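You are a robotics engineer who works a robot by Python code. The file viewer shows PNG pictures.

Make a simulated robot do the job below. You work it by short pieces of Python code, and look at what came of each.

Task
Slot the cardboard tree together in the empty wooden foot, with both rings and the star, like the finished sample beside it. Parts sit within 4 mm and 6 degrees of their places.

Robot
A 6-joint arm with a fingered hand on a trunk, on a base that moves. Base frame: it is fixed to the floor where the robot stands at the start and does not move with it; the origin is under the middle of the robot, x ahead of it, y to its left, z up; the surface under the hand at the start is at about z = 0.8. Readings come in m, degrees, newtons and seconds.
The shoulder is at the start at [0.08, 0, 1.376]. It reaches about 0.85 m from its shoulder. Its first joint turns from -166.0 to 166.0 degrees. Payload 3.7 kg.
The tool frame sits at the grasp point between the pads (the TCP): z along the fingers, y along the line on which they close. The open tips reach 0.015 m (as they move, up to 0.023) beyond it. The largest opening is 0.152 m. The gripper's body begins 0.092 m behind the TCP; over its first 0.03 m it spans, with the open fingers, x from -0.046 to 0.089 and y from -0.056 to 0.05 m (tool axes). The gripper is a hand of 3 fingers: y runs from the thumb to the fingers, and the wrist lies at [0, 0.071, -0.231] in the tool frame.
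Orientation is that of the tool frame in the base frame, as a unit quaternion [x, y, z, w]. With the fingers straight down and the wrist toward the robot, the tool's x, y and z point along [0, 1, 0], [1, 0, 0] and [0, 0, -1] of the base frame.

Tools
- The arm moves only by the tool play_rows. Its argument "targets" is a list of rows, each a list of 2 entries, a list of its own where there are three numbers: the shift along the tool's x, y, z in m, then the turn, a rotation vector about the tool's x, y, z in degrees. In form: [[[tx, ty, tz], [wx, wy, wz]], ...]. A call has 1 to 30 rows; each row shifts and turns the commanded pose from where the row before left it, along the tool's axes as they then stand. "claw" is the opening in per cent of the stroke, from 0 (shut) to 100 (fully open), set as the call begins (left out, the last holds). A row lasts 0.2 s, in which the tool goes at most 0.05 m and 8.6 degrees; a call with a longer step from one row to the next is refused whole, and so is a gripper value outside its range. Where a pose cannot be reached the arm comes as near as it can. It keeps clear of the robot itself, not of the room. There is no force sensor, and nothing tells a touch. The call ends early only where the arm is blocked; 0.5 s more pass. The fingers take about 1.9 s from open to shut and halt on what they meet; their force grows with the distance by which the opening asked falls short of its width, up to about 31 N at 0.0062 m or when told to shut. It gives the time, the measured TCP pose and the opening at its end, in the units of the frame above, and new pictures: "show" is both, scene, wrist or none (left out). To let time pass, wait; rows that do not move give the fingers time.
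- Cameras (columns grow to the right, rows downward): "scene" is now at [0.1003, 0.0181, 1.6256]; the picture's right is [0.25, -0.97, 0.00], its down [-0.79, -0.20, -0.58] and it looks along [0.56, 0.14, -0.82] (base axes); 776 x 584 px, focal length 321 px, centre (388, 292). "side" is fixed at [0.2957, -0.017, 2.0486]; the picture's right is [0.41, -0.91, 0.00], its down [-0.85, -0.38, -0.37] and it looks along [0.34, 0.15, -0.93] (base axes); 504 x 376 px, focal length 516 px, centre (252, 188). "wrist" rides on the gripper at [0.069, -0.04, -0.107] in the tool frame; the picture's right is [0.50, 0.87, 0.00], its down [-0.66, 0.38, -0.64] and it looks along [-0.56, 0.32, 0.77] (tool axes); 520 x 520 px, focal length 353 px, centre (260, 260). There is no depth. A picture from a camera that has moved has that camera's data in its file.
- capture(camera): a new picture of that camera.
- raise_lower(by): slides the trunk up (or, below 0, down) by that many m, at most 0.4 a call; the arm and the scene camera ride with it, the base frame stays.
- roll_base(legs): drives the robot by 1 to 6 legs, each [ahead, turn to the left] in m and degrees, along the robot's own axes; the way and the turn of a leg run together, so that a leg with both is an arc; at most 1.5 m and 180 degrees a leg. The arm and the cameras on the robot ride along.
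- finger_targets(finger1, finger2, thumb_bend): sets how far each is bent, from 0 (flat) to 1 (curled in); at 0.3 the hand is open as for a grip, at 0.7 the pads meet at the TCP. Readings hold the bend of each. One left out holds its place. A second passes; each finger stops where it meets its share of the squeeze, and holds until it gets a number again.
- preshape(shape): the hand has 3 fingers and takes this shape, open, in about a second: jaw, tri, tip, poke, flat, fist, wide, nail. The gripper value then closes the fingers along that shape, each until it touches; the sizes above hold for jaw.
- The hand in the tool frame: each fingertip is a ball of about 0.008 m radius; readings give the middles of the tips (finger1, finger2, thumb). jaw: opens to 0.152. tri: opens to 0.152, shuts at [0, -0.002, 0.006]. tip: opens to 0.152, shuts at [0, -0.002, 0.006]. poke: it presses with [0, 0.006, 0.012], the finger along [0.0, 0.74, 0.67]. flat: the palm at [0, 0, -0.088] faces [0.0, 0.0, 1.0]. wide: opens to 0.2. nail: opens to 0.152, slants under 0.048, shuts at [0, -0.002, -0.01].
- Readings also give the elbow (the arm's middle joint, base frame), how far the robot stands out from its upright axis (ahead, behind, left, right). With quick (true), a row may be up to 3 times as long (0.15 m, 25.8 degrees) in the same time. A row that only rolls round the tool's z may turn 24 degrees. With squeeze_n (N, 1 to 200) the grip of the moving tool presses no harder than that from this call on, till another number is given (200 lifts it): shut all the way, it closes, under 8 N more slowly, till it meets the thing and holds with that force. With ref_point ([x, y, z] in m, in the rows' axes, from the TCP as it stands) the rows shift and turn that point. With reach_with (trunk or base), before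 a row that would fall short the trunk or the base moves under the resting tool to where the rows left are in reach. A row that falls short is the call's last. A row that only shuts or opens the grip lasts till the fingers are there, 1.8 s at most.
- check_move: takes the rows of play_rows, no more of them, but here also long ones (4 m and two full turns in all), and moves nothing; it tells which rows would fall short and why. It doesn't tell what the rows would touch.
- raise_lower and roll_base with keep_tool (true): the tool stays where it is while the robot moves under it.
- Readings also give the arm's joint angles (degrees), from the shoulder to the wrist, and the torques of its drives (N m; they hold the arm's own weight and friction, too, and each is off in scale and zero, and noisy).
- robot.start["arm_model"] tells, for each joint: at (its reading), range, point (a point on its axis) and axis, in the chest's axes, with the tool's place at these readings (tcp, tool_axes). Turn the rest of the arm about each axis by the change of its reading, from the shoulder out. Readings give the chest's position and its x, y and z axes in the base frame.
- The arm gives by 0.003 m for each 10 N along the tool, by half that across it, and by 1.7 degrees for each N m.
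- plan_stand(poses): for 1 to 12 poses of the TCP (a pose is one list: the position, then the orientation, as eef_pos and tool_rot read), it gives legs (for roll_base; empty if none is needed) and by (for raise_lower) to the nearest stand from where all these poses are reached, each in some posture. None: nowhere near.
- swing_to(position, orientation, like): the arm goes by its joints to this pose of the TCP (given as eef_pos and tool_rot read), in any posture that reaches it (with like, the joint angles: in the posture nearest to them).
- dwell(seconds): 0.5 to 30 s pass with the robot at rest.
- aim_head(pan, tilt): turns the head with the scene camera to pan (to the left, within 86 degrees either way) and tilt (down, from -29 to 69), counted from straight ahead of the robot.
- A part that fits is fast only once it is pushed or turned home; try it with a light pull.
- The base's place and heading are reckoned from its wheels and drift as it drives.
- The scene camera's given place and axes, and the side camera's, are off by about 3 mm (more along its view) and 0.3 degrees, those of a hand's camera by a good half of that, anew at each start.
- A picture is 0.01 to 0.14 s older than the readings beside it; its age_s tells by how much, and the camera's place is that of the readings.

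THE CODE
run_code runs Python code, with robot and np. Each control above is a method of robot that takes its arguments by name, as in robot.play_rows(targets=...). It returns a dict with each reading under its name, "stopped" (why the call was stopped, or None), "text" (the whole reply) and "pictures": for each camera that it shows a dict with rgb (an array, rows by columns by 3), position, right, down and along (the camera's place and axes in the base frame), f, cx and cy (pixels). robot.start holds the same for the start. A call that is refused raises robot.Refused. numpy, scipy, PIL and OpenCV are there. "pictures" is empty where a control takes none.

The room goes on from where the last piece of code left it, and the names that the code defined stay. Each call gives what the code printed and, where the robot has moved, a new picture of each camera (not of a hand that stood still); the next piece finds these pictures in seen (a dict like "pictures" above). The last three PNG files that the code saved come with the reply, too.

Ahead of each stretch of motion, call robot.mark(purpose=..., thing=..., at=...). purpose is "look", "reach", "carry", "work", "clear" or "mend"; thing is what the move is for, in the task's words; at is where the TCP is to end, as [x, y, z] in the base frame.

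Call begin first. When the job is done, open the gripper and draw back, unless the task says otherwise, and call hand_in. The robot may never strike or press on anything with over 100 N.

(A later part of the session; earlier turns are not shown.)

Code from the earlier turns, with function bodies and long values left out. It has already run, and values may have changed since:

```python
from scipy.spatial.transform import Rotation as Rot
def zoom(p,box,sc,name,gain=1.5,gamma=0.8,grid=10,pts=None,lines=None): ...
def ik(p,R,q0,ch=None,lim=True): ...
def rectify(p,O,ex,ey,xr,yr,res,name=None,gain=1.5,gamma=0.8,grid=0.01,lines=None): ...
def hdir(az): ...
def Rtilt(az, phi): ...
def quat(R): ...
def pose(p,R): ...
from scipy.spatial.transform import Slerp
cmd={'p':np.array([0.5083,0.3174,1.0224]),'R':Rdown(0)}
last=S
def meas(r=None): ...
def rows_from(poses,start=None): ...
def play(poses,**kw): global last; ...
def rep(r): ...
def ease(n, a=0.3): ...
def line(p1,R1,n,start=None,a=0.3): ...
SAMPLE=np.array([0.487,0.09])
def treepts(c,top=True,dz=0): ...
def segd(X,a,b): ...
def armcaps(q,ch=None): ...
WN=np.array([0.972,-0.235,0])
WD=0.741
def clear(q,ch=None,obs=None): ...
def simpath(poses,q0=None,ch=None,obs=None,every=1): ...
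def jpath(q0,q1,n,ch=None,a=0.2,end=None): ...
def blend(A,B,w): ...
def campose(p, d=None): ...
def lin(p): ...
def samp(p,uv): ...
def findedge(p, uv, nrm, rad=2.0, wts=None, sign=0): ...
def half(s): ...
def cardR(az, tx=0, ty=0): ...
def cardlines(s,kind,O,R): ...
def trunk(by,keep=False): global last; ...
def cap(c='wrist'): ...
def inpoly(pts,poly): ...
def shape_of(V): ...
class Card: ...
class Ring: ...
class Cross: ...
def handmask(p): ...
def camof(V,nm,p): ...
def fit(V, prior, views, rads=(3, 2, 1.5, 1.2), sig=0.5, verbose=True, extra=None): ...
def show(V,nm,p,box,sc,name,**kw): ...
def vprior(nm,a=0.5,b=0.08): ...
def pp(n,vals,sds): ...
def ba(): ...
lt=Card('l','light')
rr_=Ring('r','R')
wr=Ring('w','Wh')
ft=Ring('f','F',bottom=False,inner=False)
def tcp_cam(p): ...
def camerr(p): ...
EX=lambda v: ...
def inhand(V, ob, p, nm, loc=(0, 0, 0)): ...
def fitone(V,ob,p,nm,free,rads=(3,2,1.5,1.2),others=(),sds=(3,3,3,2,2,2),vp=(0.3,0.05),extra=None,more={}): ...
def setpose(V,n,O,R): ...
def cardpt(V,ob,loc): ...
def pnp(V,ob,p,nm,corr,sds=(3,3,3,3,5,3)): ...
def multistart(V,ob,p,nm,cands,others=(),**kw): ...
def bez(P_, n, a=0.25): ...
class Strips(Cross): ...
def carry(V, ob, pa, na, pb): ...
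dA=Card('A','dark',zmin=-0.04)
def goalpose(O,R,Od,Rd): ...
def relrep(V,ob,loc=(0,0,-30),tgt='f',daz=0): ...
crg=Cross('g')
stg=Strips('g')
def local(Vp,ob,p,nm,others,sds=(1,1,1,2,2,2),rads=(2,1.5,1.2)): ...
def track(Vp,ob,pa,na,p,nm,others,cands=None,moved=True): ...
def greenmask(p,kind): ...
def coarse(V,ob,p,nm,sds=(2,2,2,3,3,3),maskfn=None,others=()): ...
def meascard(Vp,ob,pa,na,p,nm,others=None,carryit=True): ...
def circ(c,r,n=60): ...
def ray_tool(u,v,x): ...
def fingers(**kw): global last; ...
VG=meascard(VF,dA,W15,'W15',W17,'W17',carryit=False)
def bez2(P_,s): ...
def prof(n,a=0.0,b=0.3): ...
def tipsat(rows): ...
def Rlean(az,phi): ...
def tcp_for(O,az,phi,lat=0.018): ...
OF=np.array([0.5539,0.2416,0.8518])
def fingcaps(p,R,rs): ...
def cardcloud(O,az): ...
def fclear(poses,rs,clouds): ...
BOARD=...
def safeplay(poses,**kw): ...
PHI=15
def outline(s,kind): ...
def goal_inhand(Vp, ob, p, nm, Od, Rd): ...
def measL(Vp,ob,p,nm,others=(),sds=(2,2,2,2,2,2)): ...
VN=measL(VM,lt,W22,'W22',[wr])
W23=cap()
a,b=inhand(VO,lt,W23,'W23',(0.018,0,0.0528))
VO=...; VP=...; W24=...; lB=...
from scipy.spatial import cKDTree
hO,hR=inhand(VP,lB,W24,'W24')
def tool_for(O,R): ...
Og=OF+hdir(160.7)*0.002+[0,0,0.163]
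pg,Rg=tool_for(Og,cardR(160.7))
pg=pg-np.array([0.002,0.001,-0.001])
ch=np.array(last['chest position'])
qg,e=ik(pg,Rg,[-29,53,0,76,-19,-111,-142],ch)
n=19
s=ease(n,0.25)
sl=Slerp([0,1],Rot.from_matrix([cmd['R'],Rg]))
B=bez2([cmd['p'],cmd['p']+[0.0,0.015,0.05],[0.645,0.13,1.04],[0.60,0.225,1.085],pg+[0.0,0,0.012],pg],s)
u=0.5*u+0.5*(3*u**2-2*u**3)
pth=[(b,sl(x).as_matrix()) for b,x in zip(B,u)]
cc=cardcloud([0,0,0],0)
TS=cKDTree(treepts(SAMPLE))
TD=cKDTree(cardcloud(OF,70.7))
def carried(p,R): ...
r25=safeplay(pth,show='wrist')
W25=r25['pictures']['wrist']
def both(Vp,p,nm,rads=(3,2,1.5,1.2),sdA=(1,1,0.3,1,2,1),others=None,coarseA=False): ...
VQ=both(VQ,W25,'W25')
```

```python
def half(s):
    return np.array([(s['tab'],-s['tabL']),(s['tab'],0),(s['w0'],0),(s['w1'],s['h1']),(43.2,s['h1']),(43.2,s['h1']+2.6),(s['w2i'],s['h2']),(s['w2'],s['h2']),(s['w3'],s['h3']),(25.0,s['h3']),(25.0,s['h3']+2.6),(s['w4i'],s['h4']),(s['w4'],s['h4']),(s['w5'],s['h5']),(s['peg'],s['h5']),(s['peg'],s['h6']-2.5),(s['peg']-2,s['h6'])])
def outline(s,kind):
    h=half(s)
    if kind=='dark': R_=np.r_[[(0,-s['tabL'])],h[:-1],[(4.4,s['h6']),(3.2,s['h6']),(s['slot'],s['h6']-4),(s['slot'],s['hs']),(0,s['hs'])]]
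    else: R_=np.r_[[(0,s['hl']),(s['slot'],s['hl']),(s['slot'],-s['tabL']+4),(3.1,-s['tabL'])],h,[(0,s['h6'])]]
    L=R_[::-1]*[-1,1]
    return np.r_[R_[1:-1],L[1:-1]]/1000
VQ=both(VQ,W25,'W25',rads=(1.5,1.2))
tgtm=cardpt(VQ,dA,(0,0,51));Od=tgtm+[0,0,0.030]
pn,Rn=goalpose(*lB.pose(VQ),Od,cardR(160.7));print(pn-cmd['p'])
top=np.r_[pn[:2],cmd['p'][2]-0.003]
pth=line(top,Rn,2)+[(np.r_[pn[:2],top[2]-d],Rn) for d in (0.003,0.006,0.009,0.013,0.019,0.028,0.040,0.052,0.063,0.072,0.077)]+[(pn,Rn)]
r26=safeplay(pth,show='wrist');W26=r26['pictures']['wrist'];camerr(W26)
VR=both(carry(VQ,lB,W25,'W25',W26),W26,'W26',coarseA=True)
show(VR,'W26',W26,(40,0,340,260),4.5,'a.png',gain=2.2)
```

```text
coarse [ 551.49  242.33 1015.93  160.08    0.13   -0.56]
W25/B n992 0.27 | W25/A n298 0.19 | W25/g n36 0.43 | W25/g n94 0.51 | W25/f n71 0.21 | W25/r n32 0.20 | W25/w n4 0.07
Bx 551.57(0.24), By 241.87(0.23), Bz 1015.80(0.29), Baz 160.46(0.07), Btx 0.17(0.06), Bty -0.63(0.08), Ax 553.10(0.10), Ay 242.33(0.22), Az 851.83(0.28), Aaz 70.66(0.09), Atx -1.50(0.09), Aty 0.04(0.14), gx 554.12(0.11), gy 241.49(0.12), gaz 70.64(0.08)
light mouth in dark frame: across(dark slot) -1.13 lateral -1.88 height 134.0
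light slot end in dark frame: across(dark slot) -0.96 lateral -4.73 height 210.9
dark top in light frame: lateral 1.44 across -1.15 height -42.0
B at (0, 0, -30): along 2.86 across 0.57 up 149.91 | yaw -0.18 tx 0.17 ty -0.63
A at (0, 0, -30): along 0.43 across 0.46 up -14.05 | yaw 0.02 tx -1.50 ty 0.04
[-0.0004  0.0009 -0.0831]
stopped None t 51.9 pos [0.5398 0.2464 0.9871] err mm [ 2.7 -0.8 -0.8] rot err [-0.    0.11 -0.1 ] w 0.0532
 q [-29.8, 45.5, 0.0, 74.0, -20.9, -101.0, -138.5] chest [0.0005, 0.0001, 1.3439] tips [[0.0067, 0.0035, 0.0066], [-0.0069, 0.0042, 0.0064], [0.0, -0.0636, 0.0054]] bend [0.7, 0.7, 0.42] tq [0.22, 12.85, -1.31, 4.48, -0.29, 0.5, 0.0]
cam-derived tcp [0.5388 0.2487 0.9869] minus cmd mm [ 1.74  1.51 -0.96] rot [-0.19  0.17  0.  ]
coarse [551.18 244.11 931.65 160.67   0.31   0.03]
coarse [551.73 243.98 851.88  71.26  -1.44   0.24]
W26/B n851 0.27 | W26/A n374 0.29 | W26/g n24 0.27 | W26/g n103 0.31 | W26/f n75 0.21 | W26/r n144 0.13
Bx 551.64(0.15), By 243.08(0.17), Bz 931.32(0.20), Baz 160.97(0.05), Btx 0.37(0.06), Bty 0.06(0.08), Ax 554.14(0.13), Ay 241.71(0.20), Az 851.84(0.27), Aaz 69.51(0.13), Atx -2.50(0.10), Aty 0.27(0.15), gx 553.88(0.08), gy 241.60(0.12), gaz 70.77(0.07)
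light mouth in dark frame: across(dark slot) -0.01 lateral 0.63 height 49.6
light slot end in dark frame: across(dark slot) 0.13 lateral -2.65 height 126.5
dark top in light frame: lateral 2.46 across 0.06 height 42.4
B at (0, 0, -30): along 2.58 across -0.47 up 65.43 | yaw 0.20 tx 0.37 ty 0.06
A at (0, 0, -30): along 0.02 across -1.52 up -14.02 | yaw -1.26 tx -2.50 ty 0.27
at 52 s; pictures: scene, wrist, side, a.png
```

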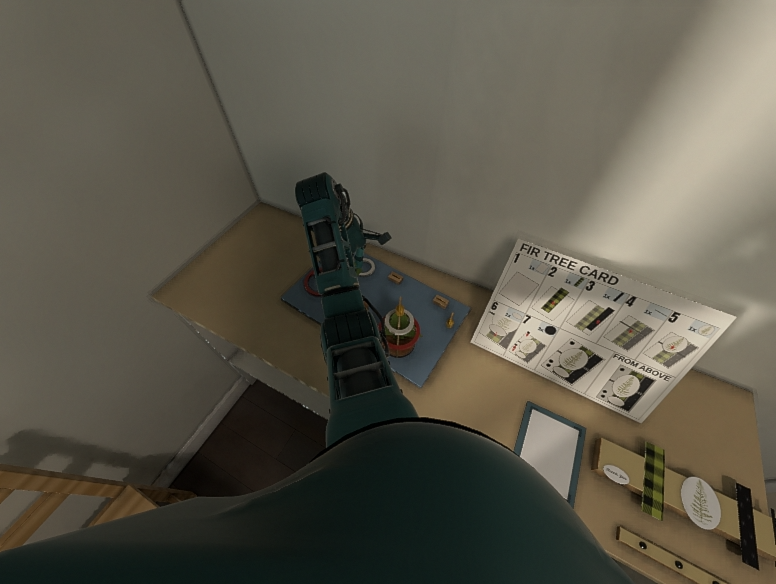

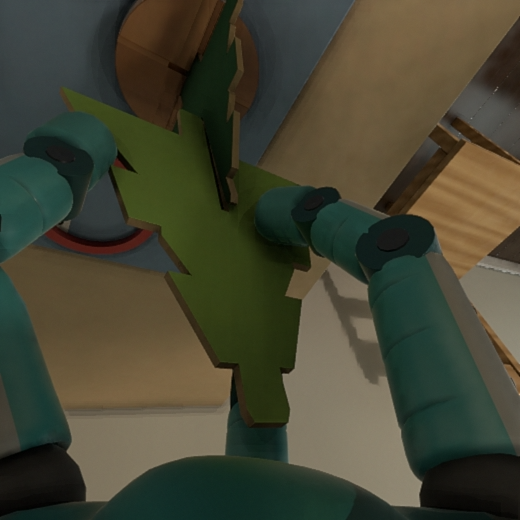

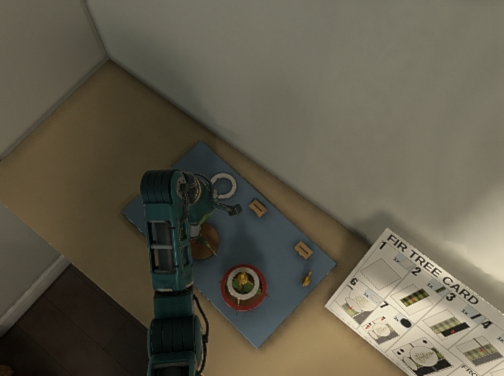

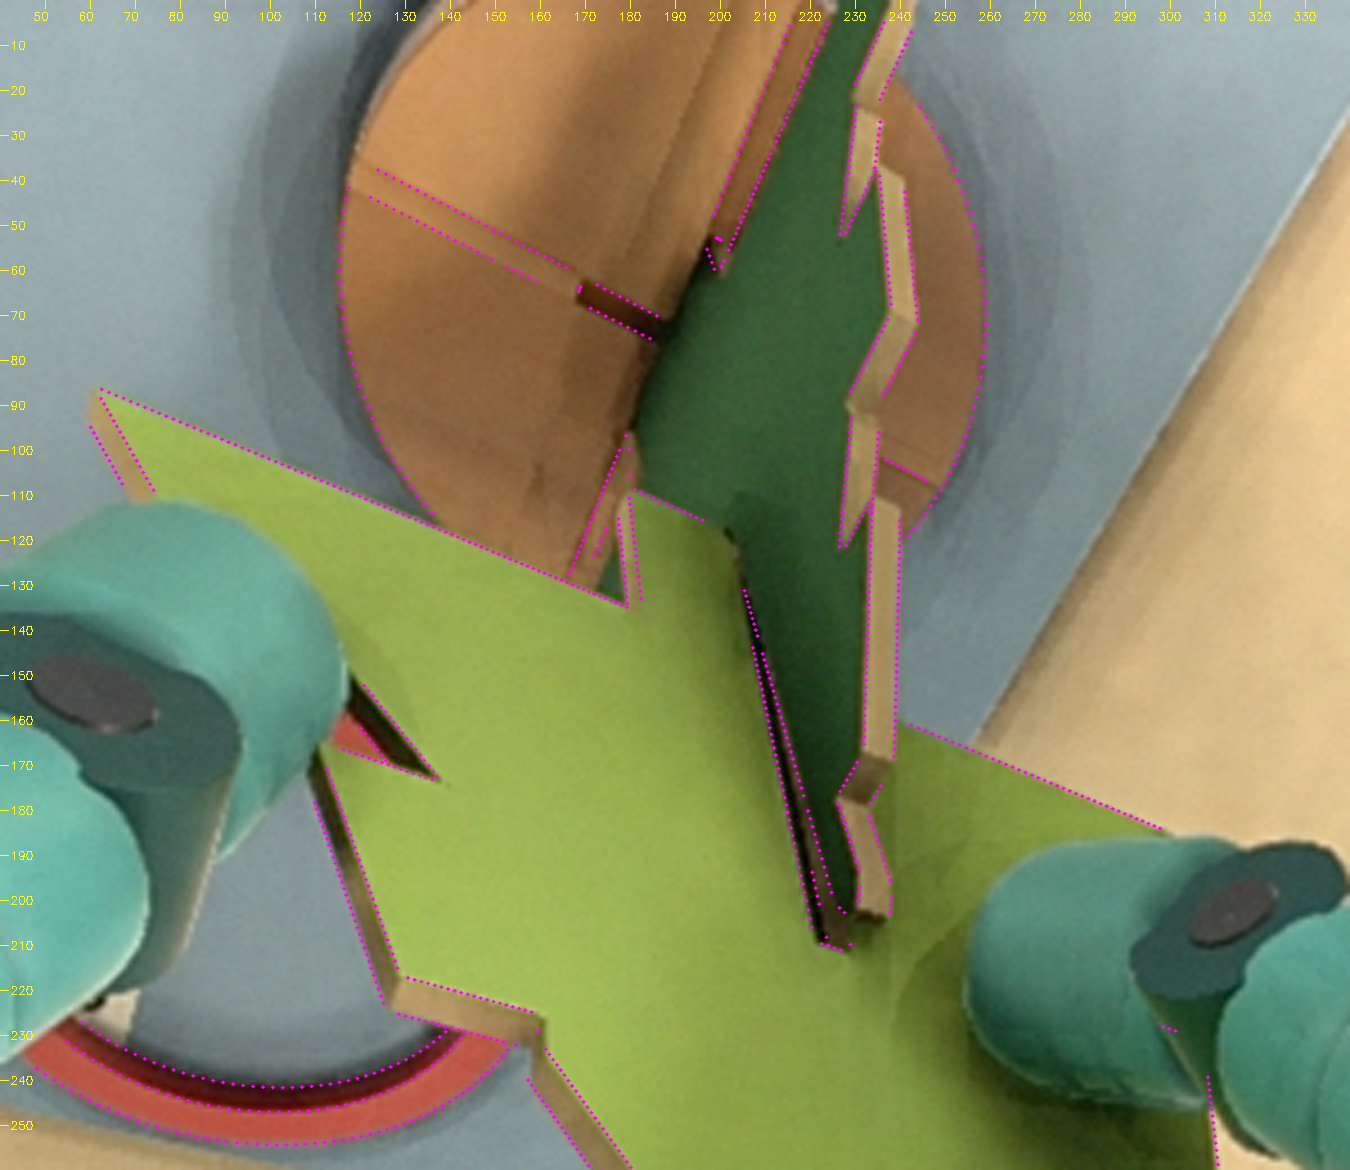

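```python
def both(Vp,p,nm,rads=(3,2,1.5,1.2),others=None,Atx=None):
    Vn=coarse(Vp,lB,p,nm,others=[dA])
    if Atx is not None:
        Rn_=cardR(70.72,Atx,0);Vn=setpose(Vn,'A',np.array([0.5539,0.2416,0.82185])+Rn_@[0,0,0.03],Rn_)
    pr={**vprior(nm,0.7,0.1),**pp('B',[Vn['B'+k] for k in['x','y','z','az','tx','ty']],(2,2,2,2,2,2)),**pp('A',[Vn['A'+k] for k in['x','y','z','az','tx','ty']],(1,1,0.3,1,1.5,1))}
    pr.update({'gx':(553.9,0.5),'gy':(241.5,0.5),'gaz':(70.72,0.1)});pr['Az']=(851.85,0.3);pr['Aaz']=(70.72,0.3)
    def ex(v):
        d=cardR(v['gaz']).T@(cardpt(v,dA,(0,0,-30))*1000-[v['gx'],v['gy'],0]);return [d[0]/0.4,d[1]/0.08]
    Vn=fit(Vn,pr,{nm:(p,[lB,dA,crg,stg,ft]+([rr_,wr] if others is None else others))},rads=rads,extra=ex)
    OA,RA=dA.pose(Vn);OB,RB=lB.pose(Vn)
    for name,loc in [('mouth',(0,0,-30)),('slot end',(0,0,47))]:
        d=RA.T@(cardpt(Vn,lB,loc)-OA)*1000;print('light %s in dark frame: across(dark slot) %.2f lateral %.2f height %.1f'%(name,*d))
    relrep(Vn,lB,tgt='g',daz=90);relrep(Vn,dA,tgt='g')
    return Vn
VR=both(VR,W26,'W26',Atx=-1.7,rads=(2,1.5,1.2))
F=np.array([VR['gx'],VR['gy'],VR['gz']])/1000
pn,Rn=goalpose(*lB.pose(VR),F+[0,0,0.0325],cardR(VR['gaz']+90));print(pn-cmd['p'])
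p0_=cmd['p'].copy();D=p0_[2]-pn[2];sl=Slerp([0,1],Rot.from_matrix([cmd['R'],Rn]))
ds=np.array([0.002,0.0045,0.007,0.010,0.015,0.022,0.031,0.040,0.048,0.055,0.0595,D]);u=np.clip((ds-0.006)/0.026,0,1)
pth=[(np.r_[p0_[:2]+(pn[:2]-p0_[:2])*x,p0_[2]-d],sl(x).as_matrix()) for d,x in zip(ds,u)]
r27=safeplay(pth,show='wrist');W27=r27['pictures']['wrist'];camerr(W27)
VT=both(carry(VR,lB,W26,'W26',W27),W27,'W27',Atx=0)
show(VT,'W27',W27,(40,0,400,380),3.5,'a.png',gain=2.2);show(VT,'W27',W27,(150,80,240,160),12,'b.png',gain=3)
```

```text
coarse [551.47 243.7  931.38 160.66   0.29   0.08]
W26/B n859 0.26 | W26/A n387 0.21 | W26/g n23 0.27 | W26/g n104 0.31 | W26/f n75 0.21 | W26/r n144 0.13
Bx 551.65(0.15), By 243.02(0.17), Bz 931.28(0.19), Baz 160.98(0.05), Btx 0.35(0.06), Bty 0.04(0.08), Ax 553.04(0.09), Ay 242.10(0.16), Az 852.00(0.26), Aaz 70.70(0.09), Atx -1.91(0.09), Aty 0.20(0.11), gx 553.90(0.08), gy 241.55(0.12), gaz 70.77(0.07)
light mouth in dark frame: across(dark slot) 0.05 lateral -0.05 height 49.3
light slot end in dark frame: across(dark slot) 0.25 lateral -2.57 height 126.3
B at (0, 0, -30): along 2.58 across -0.45 up 65.39 | yaw 0.21 tx 0.35 ty 0.04
A at (0, 0, -30): along 0.13 across -0.01 up -13.87 | yaw -0.07 tx -1.91 ty 0.20
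[ 0.0022 -0.0018 -0.0629]
stopped None t 54.6 pos [0.5408 0.244  0.9238] err mm [ 1.5 -1.4 -1.2] rot err [ 0.18 -0.15  0.2 ] w 0.0532
 q [-29.3, 41.5, 0.0, 67.8, -20.0, -90.8, -135.1] chest [0.0005, 0.0002, 1.3439] tips [[0.0067, 0.0035, 0.0066], [-0.0069, 0.0042, 0.0064], [0.0, -0.0636, 0.0054]] bend [0.7, 0.7, 0.42] tq [0.05, 11.81, -1.16, 4.06, -0.39, 0.51, 0.03]
cam-derived tcp [0.5413 0.2461 0.924 ] minus cmd mm [ 2.    0.67 -1.01] rot [ 0.17 -0.06  0.18]
coarse [553.79 242.13 868.73 160.71  -0.39  -0.11]
W27/B n782 0.33 | W27/A n569 0.19 | W27/g n1 0.54 | W27/g n99 0.41 | W27/f n111 0.43 | W27/r n311 0.17
Bx 554.21(0.07), By 240.59(0.06), Bz 868.75(0.13), Baz 161.13(0.05), Btx -0.16(0.05), Bty -0.12(0.07), Ax 553.95(0.08), Ay 241.02(0.08), Az 852.13(0.18), Aaz 70.84(0.08), Atx 0.21(0.08), Aty -0.11(0.09), gx 553.96(0.09), gy 241.20(0.08), gaz 70.76(0.09)
light mouth in dark frame: across(dark slot) -0.27 lateral -0.37 height -13.4
light slot end in dark frame: across(dark slot) -0.32 lateral -0.25 height 63.6
B at (0, 0, -30): along -0.37 across 0.42 up 2.86 | yaw 0.37 tx -0.16 ty -0.12
A at (0, 0, -30): along -0.12 across 0.06 up -13.76 | yaw 0.08 tx 0.21 ty -0.11
at 55 s; pictures: scene, wrist, side, a.png, b.png
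```

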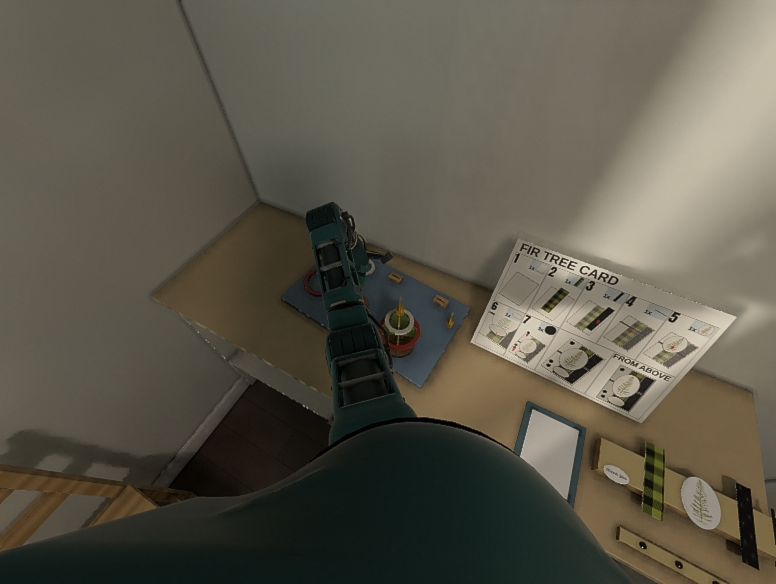

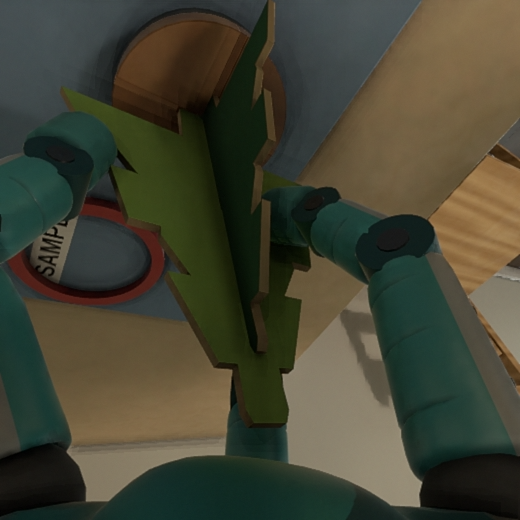

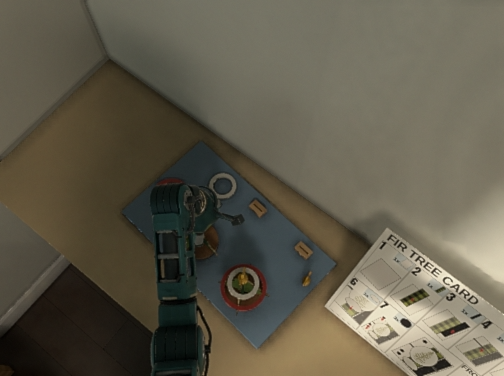

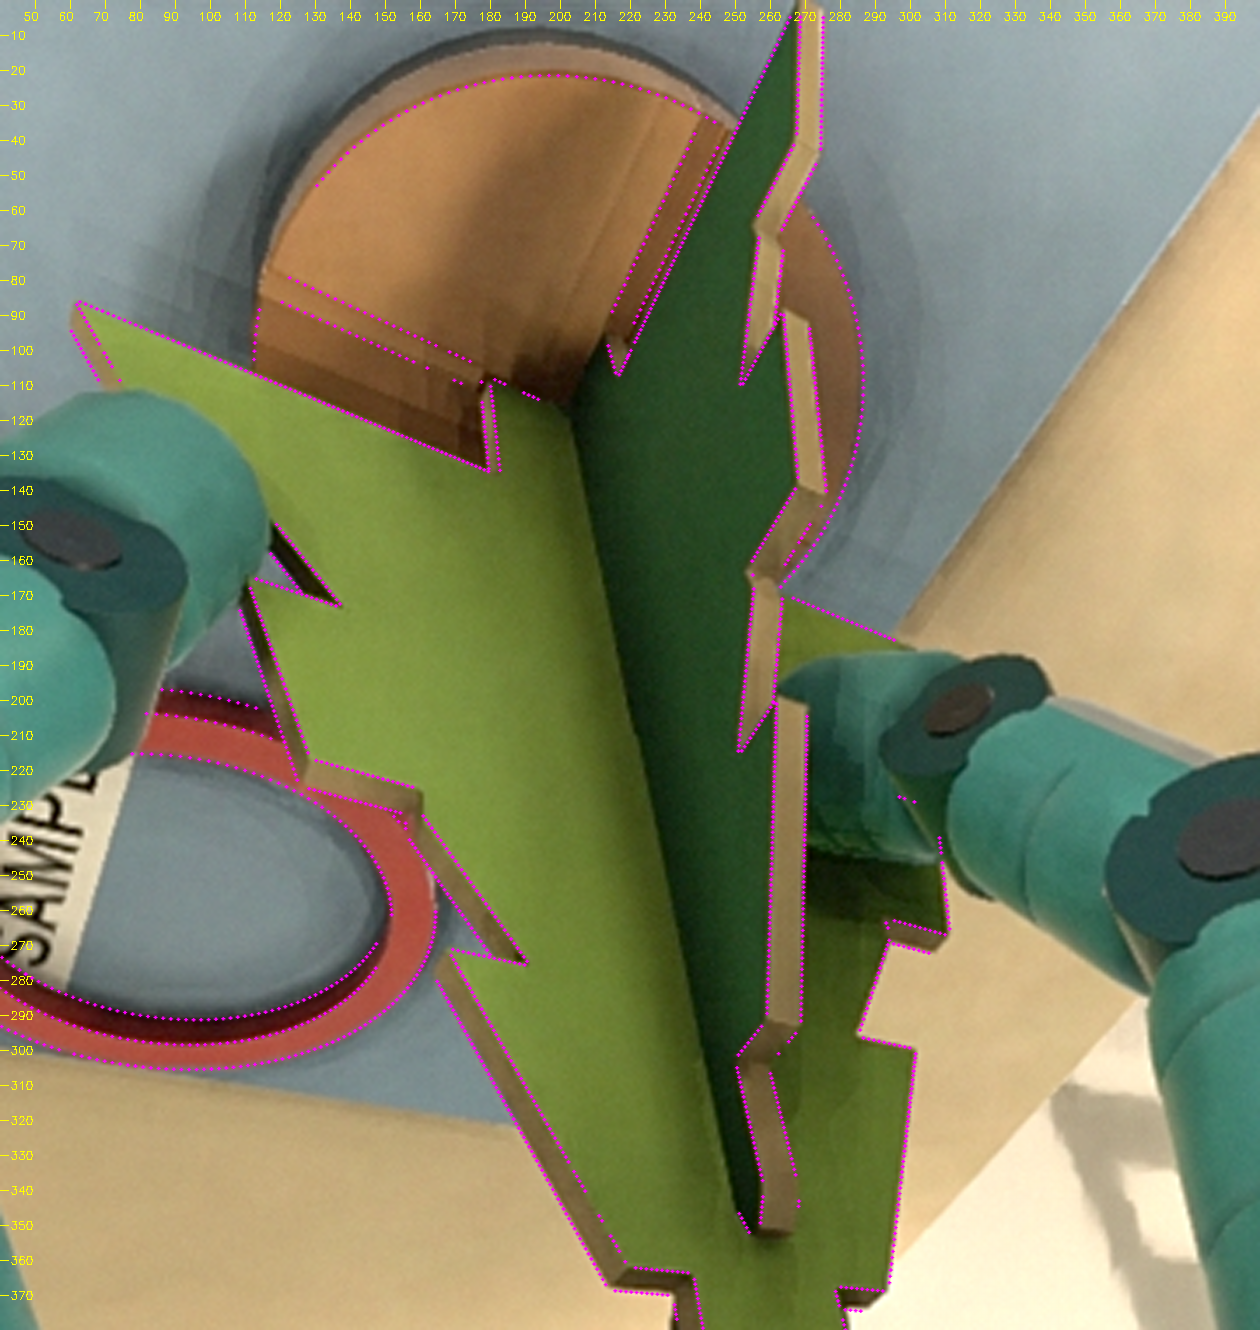

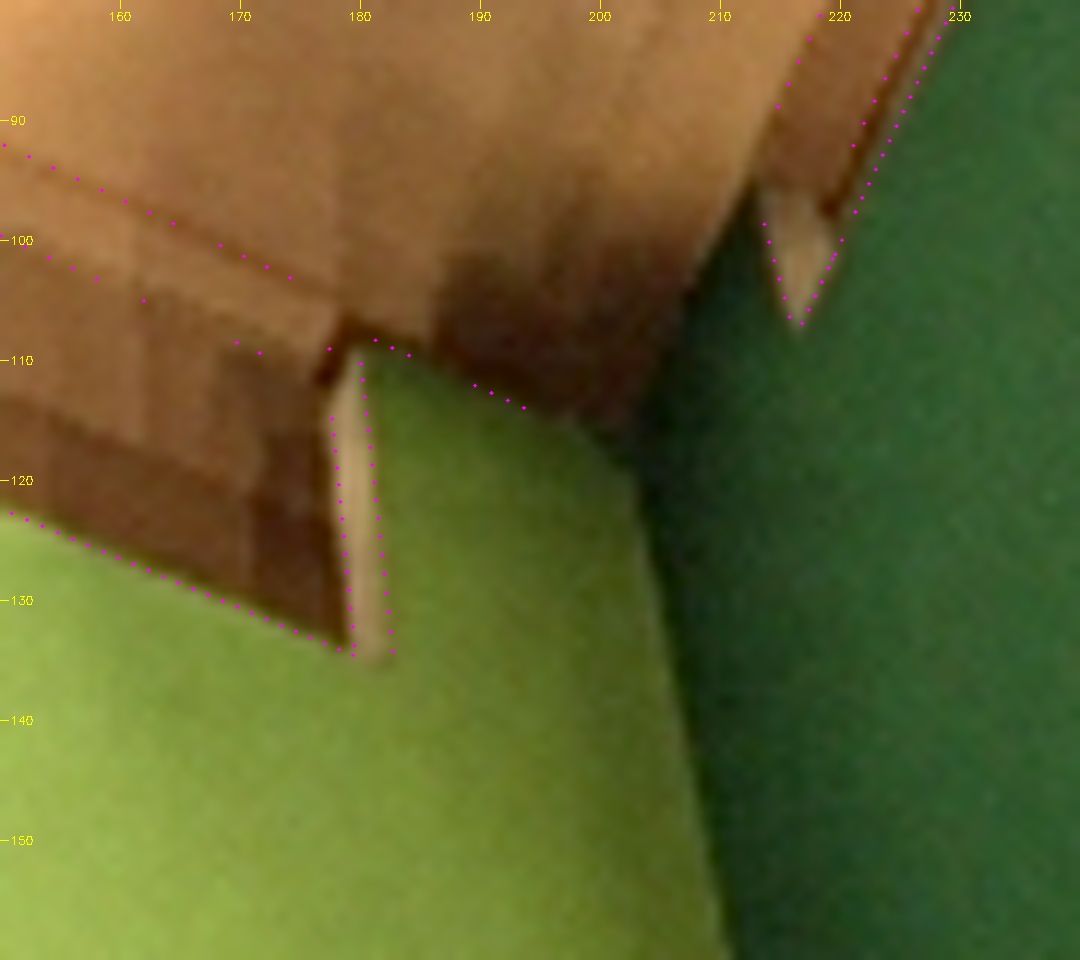

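```python
F=np.array([VT['gx'],VT['gy'],VT['gz']])/1000
d=hdir(70.7)*0.00042+hdir(160.7)*0.0002+[0,0,-0.0015]
Rn=Rot.from_rotvec([0,0,np.radians(-0.3)]).as_matrix()@cmd['R']
r28=safeplay(line(cmd['p']+d,Rn,2),show='wrist');W28=r28['pictures']['wrist'];camerr(W28)
VU=both(carry(VT,lB,W27,'W27',W28),W28,'W28',Atx=0)
show(VU,'W28',W28,(150,80,240,160),12,'b.png',gain=3)
```

```text
stopped None t 55.3 pos [0.5402 0.2453 0.9222] err mm [ 1.  -0.6 -1.3] rot err [ 0.1  -0.3   0.02] w 0.0532
 q [-29.5, 41.6, 0.0, 67.4, -20.2, -90.8, -134.4] chest [0.0005, 0.0001, 1.3439] tips [[0.0067, 0.0035, 0.0066], [-0.0069, 0.0042, 0.0064], [0.0, -0.0636, 0.0054]] bend [0.7, 0.7, 0.42] tq [0.01, 13.15, -0.91, 3.7, -0.49, 0.46, 0.05]
cam-derived tcp [0.5406 0.2474 0.9232] minus cmd mm [ 1.4   1.54 -0.33] rot [ 0.13 -0.13 -0.  ]
coarse [553.2  243.44 867.82 160.18  -0.4    0.06]
W28/B n783 0.30 | W28/A n619 0.18 | W28/g n3 0.40 | W28/g n103 0.37 | W28/f n111 0.40 | W28/r n313 0.17
Bx 553.94(0.07), By 241.68(0.06), Bz 867.60(0.13), Baz 160.60(0.05), Btx -0.20(0.05), Bty 0.05(0.07), Ax 553.87(0.08), Ay 241.21(0.08), Az 852.08(0.17), Aaz 70.91(0.08), Atx -0.07(0.08), Aty 0.09(0.09), gx 554.00(0.08), gy 241.26(0.09), gaz 70.77(0.09)
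light mouth in dark frame: across(dark slot) 0.60 lateral 0.08 height -14.5
light slot end in dark frame: across(dark slot) 0.21 lateral 0.05 height 62.5
B at (0, 0, -30): along 0.16 across -0.48 up 1.71 | yaw -0.16 tx -0.20 ty 0.05
A at (0, 0, -30): along -0.14 across 0.06 up -13.81 | yaw 0.14 tx -0.07 ty 0.09
at 55 s; pictures: scene, wrist, side, b.png
```

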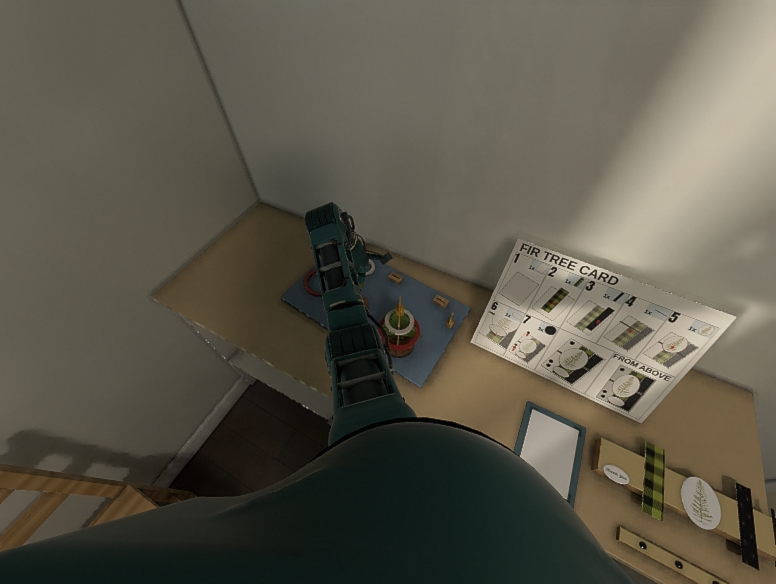

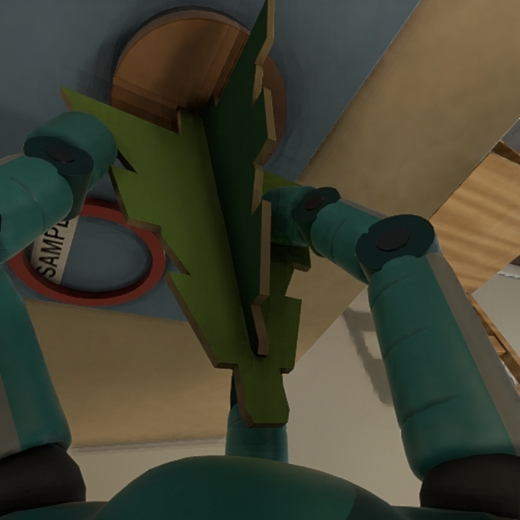

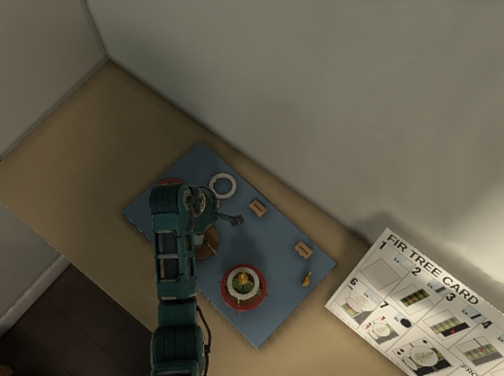

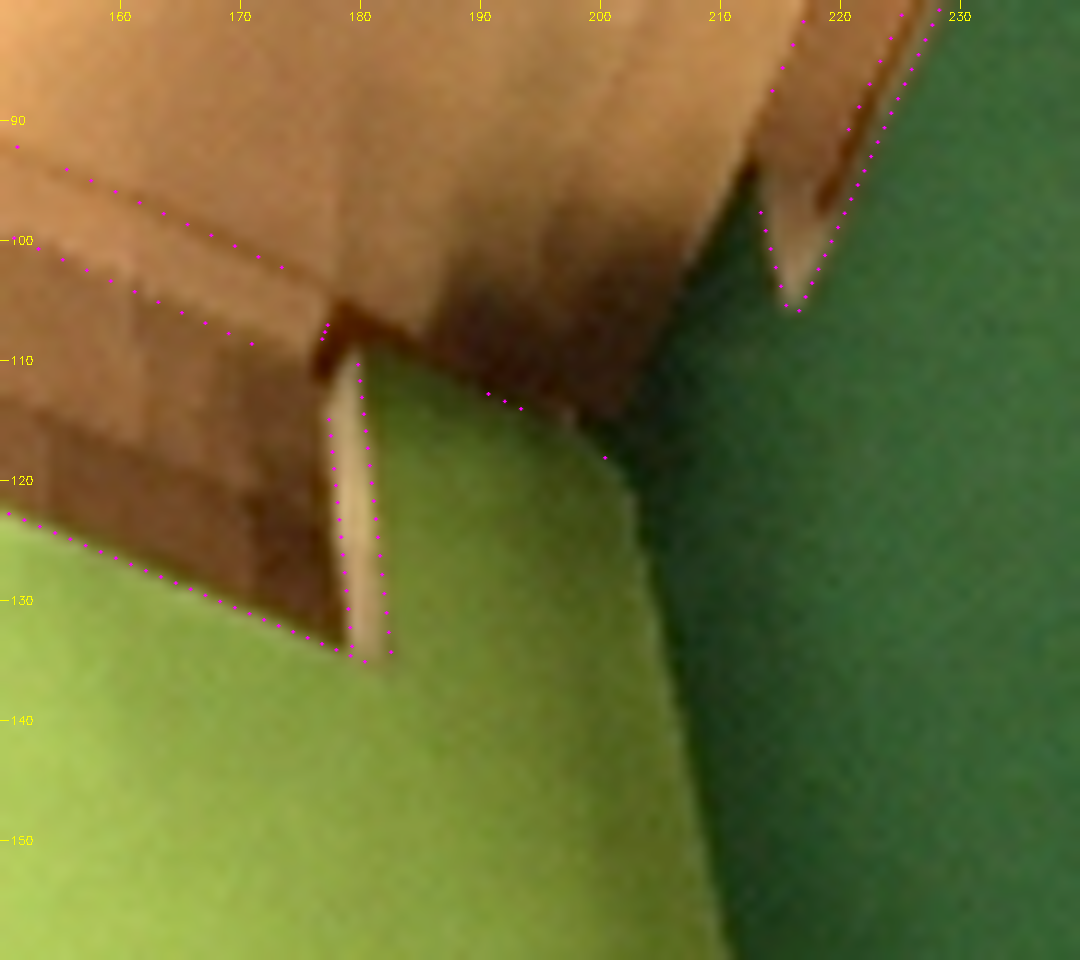

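```python
p0_=cmd['p'].copy();d=-hdir(70.7)*0.00033
pth=[(p0_+d+[0,0,-z],cmd['R']) for z in (0.0003,0.001,0.002,0.0033,0.0047)]
r29=safeplay(pth,show='wrist');W29=r29['pictures']['wrist'];camerr(W29)
lB.zmin=-0.025
VV_=both(carry(VU,lB,W28,'W28',W29),W29,'W29',Atx=0)
show(VV_,'W29',W29,(150,80,240,160),12,'b.png',gain=3)
```

```text
stopped None t 56.7 pos [0.5398 0.2461 0.9187] err mm [ 0.7  0.5 -0.1] rot err [ 0.1  -0.3   0.02] w 0.0532
 q [-29.5, 41.3, 0.0, 66.9, -20.2, -90.0, -134.1] chest [0.0005, 0.0002, 1.3439] tips [[0.0067, 0.0035, 0.0066], [-0.0069, 0.0042, 0.0064], [0.0, -0.0636, 0.0054]] bend [0.7, 0.7, 0.42] tq [0.02, 12.66, -0.92, 3.53, -0.4, 0.53, 0.13]
cam-derived tcp [0.5425 0.2461 0.9166] minus cmd mm [ 3.33  0.54 -2.18] rot [ 0.07 -0.24  0.03]
coarse [555.26 242.01 861.28 160.22  -0.35   0.28]
W29/B n819 0.26 | W29/A n190 0.78 | W29/g n47 0.17 | W29/f n93 0.36 | W29/r n328 0.17
Bx 553.77(0.07), By 241.38(0.06), Bz 862.48(0.15), Baz 160.70(0.05), Btx -0.27(0.05), Bty 0.14(0.07), Ax 552.41(0.11), Ay 241.48(0.14), Az 852.17(0.26), Aaz 69.86(0.13), Atx -0.49(0.11), Aty 1.54(0.17), gx 552.75(0.10), gy 241.57(0.09), gaz 70.78(0.09)
light mouth in dark frame: across(dark slot) 1.05 lateral -1.21 height -19.7
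light slot end in dark frame: across(dark slot) -1.39 lateral -1.69 height 57.3
B at (0, 0, -30): along -1.10 across -0.30 up -3.41 | yaw -0.08 tx -0.27 ty 0.14
A at (0, 0, -30): along -1.00 across 0.05 up -13.71 | yaw -0.92 tx -0.49 ty 1.54
at 57 s; pictures: scene, wrist, side, b.png
```

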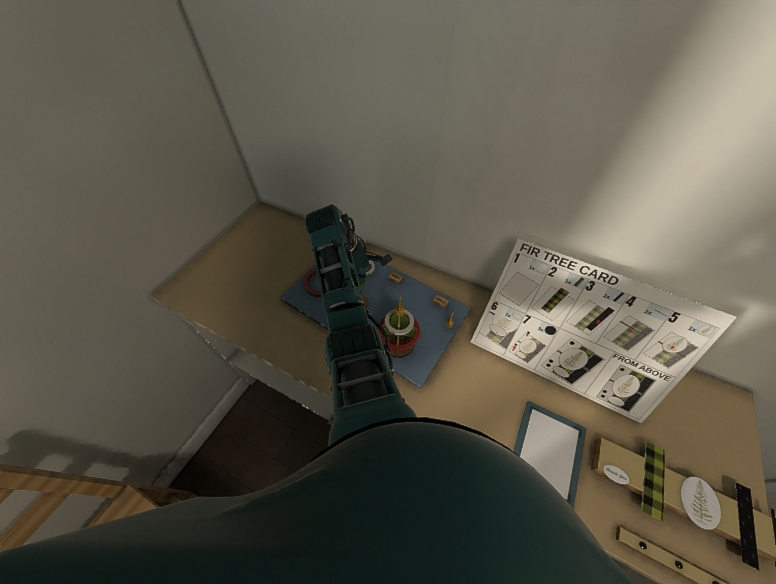

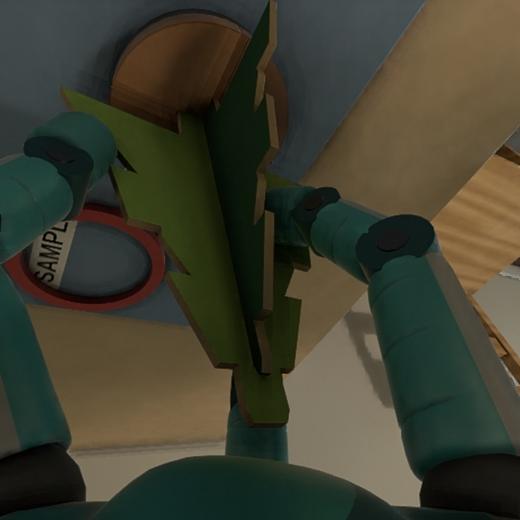

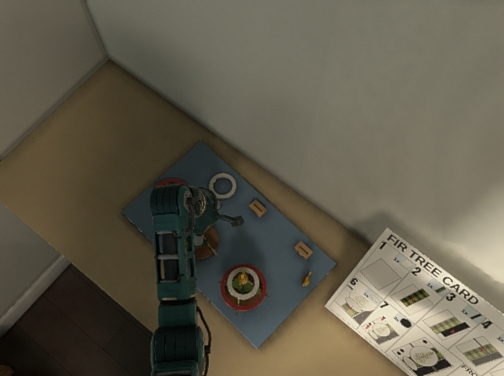

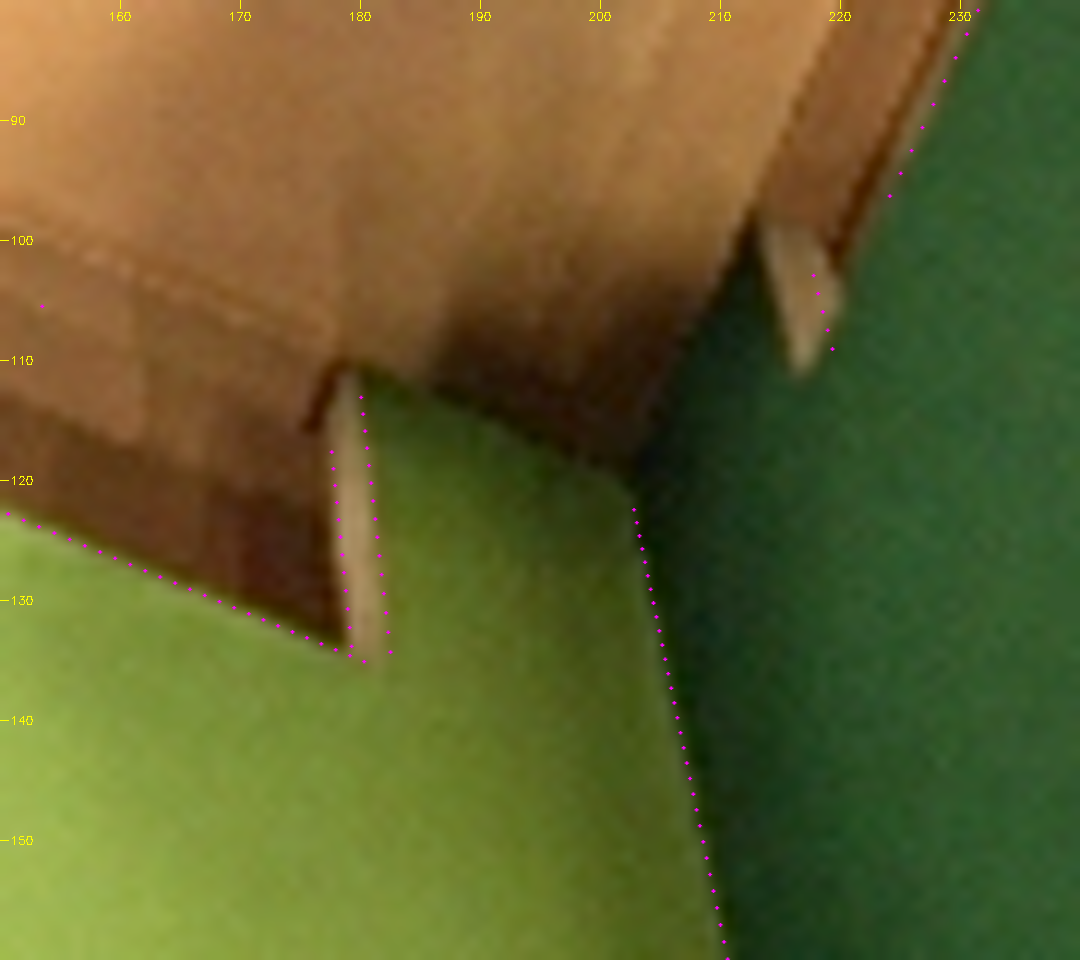

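```python
robot.mark(purpose='work',thing='light green cardboard tree half',at=(cmd['p']+[0,0,-0.011]).tolist())
r30=safeplay(line(cmd['p']+[0,0,-0.0138],cmd['R'],6),show='wrist');W30=r30['pictures']['wrist'];camerr(W30)
lB.zmin=-0.012
def campre(Vp,p,nm,objs):
    # settle the camera's own reading noise on things that stand still
    return fit(dict(Vp),vprior(nm,1.5,0.15),{nm:(p,objs)},rads=(5,3,2,1.5),verbose=False)
Vt=dict(VV_);Vt['Bz']=852
for k in['x','y','z','az']: Vt['g'+k]=VU['g'+k]
Vt=campre(Vt,W30,'W30',[rr_,ft]);print([round(Vt['W30_%d'%i],2) for i in range(6)])
VW=both(Vt,W30,'W30',Atx=0)
show(VW,'W30',W30,(40,0,400,460),3,'a.png',gain=2.2)
```

```text
stopped None t 58.1 pos [0.54   0.2448 0.9061] err mm [ 0.9 -0.8  1.1] rot err [ 0.19 -0.23  0.02] w 0.0529
 q [-29.4, 40.8, 0.0, 65.2, -20.1, -87.9, -133.4] chest [-0.0013, -0.0003, 1.344] tips [[0.0072, 0.0039, 0.0047], [-0.007, 0.0041, 0.0051], [0.0, -0.0636, 0.0054]] bend [0.7, 0.7, 0.42] tq [0.4, 10.95, -0.65, 3.7, -0.35, 0.36, -0.1]
cam-derived tcp [0.5403 0.2462 0.9055] minus cmd mm [1.16 0.56 0.56] rot [ 0.14 -0.19  0.03]
[np.float64(-0.57), np.float64(0.58), np.float64(-1.3), np.float64(-0.02), np.float64(0.22), np.float64(-0.03)]
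coarse [553.67 241.93 852.09 160.37  -0.53   0.24]
W30/B n715 0.31 | W30/A n666 0.16 | W30/g n4 0.73 | W30/g n92 0.41 | W30/f n99 0.42 | W30/r n364 0.19
Bx 553.60(0.06), By 241.11(0.06), Bz 852.11(0.13), Baz 160.87(0.05), Btx -0.34(0.05), Bty 0.22(0.07), Ax 553.66(0.07), Ay 240.93(0.07), Az 852.00(0.14), Aaz 71.13(0.07), Atx -0.22(0.07), Aty -0.11(0.07), gx 553.86(0.08), gy 240.85(0.09), gaz 70.80(0.09)
light mouth in dark frame: across(dark slot) 0.27 lateral 0.11 height -29.9
light slot end in dark frame: across(dark slot) -0.04 lateral 0.11 height 47.1
B at (0, 0, -30): along 0.21 across -0.34 up -13.77 | yaw 0.07 tx -0.34 ty 0.22
A at (0, 0, -30): along 0.07 across 0.09 up -13.89 | yaw 0.33 tx -0.22 ty -0.11
at 58 s; pictures: scene, wrist, side, a.png
```

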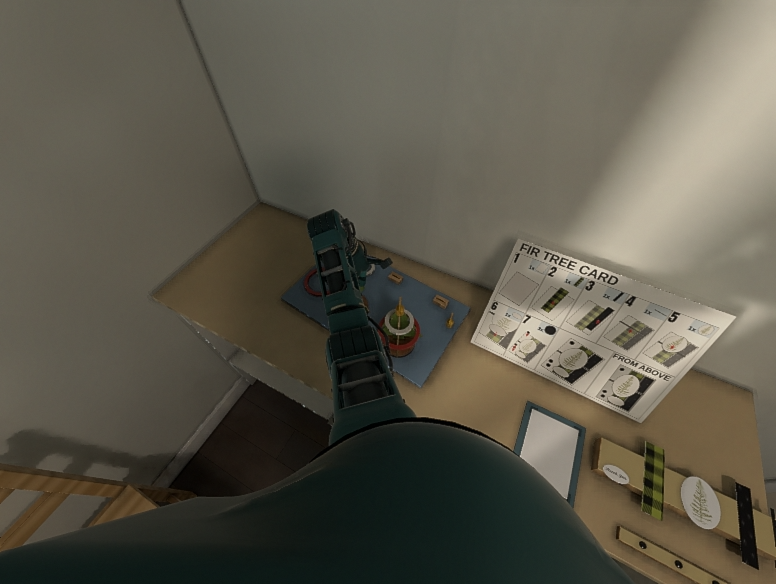

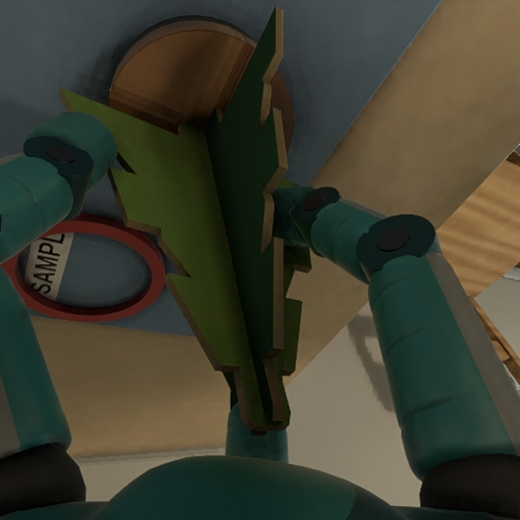

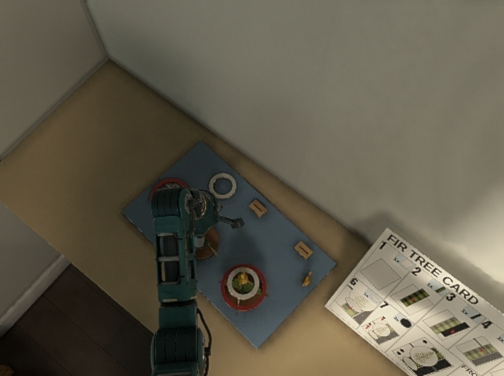

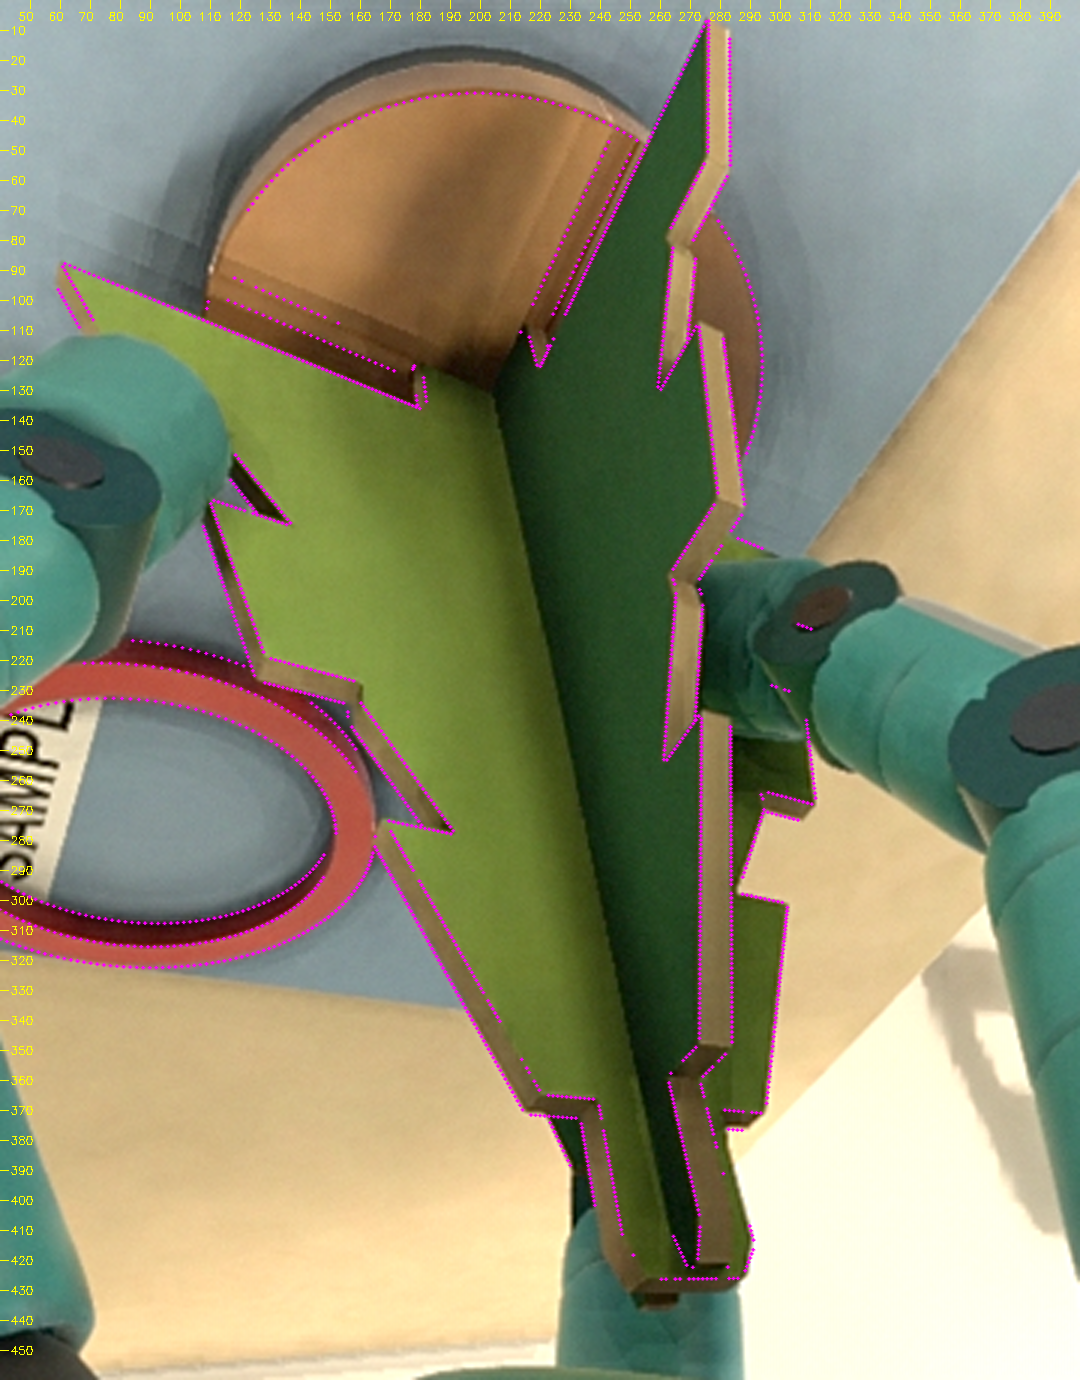

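```python
Cn=seen['scene']
zoom(Cn,(0,280,460,584),2.8,'a.png',gain=3,gamma=0.7,grid=20)
zoom(W25,(340,0,520,260),4,'b.png',gain=3,gamma=0.7,grid=20)
zoom(Cn,(300,380,400,460),10,'c.png',gain=4,gamma=0.7)
print({k:v for k,v in Cn.items() if k!='rgb'})
```

```text
{'position': array([0.0993, 0.0177, 1.5939]), 'right': array([ 0.2461, -0.9692,  0.    ]), 'down': array([-0.7901, -0.2007, -0.5792]), 'along': array([ 0.5614,  0.1426, -0.8152]), 'f': 321.3, 'cx': 388.0, 'cy': 292.0, 'age_s': 0.024}
at 58 s; pictures: a.png, b.png, c.png
```

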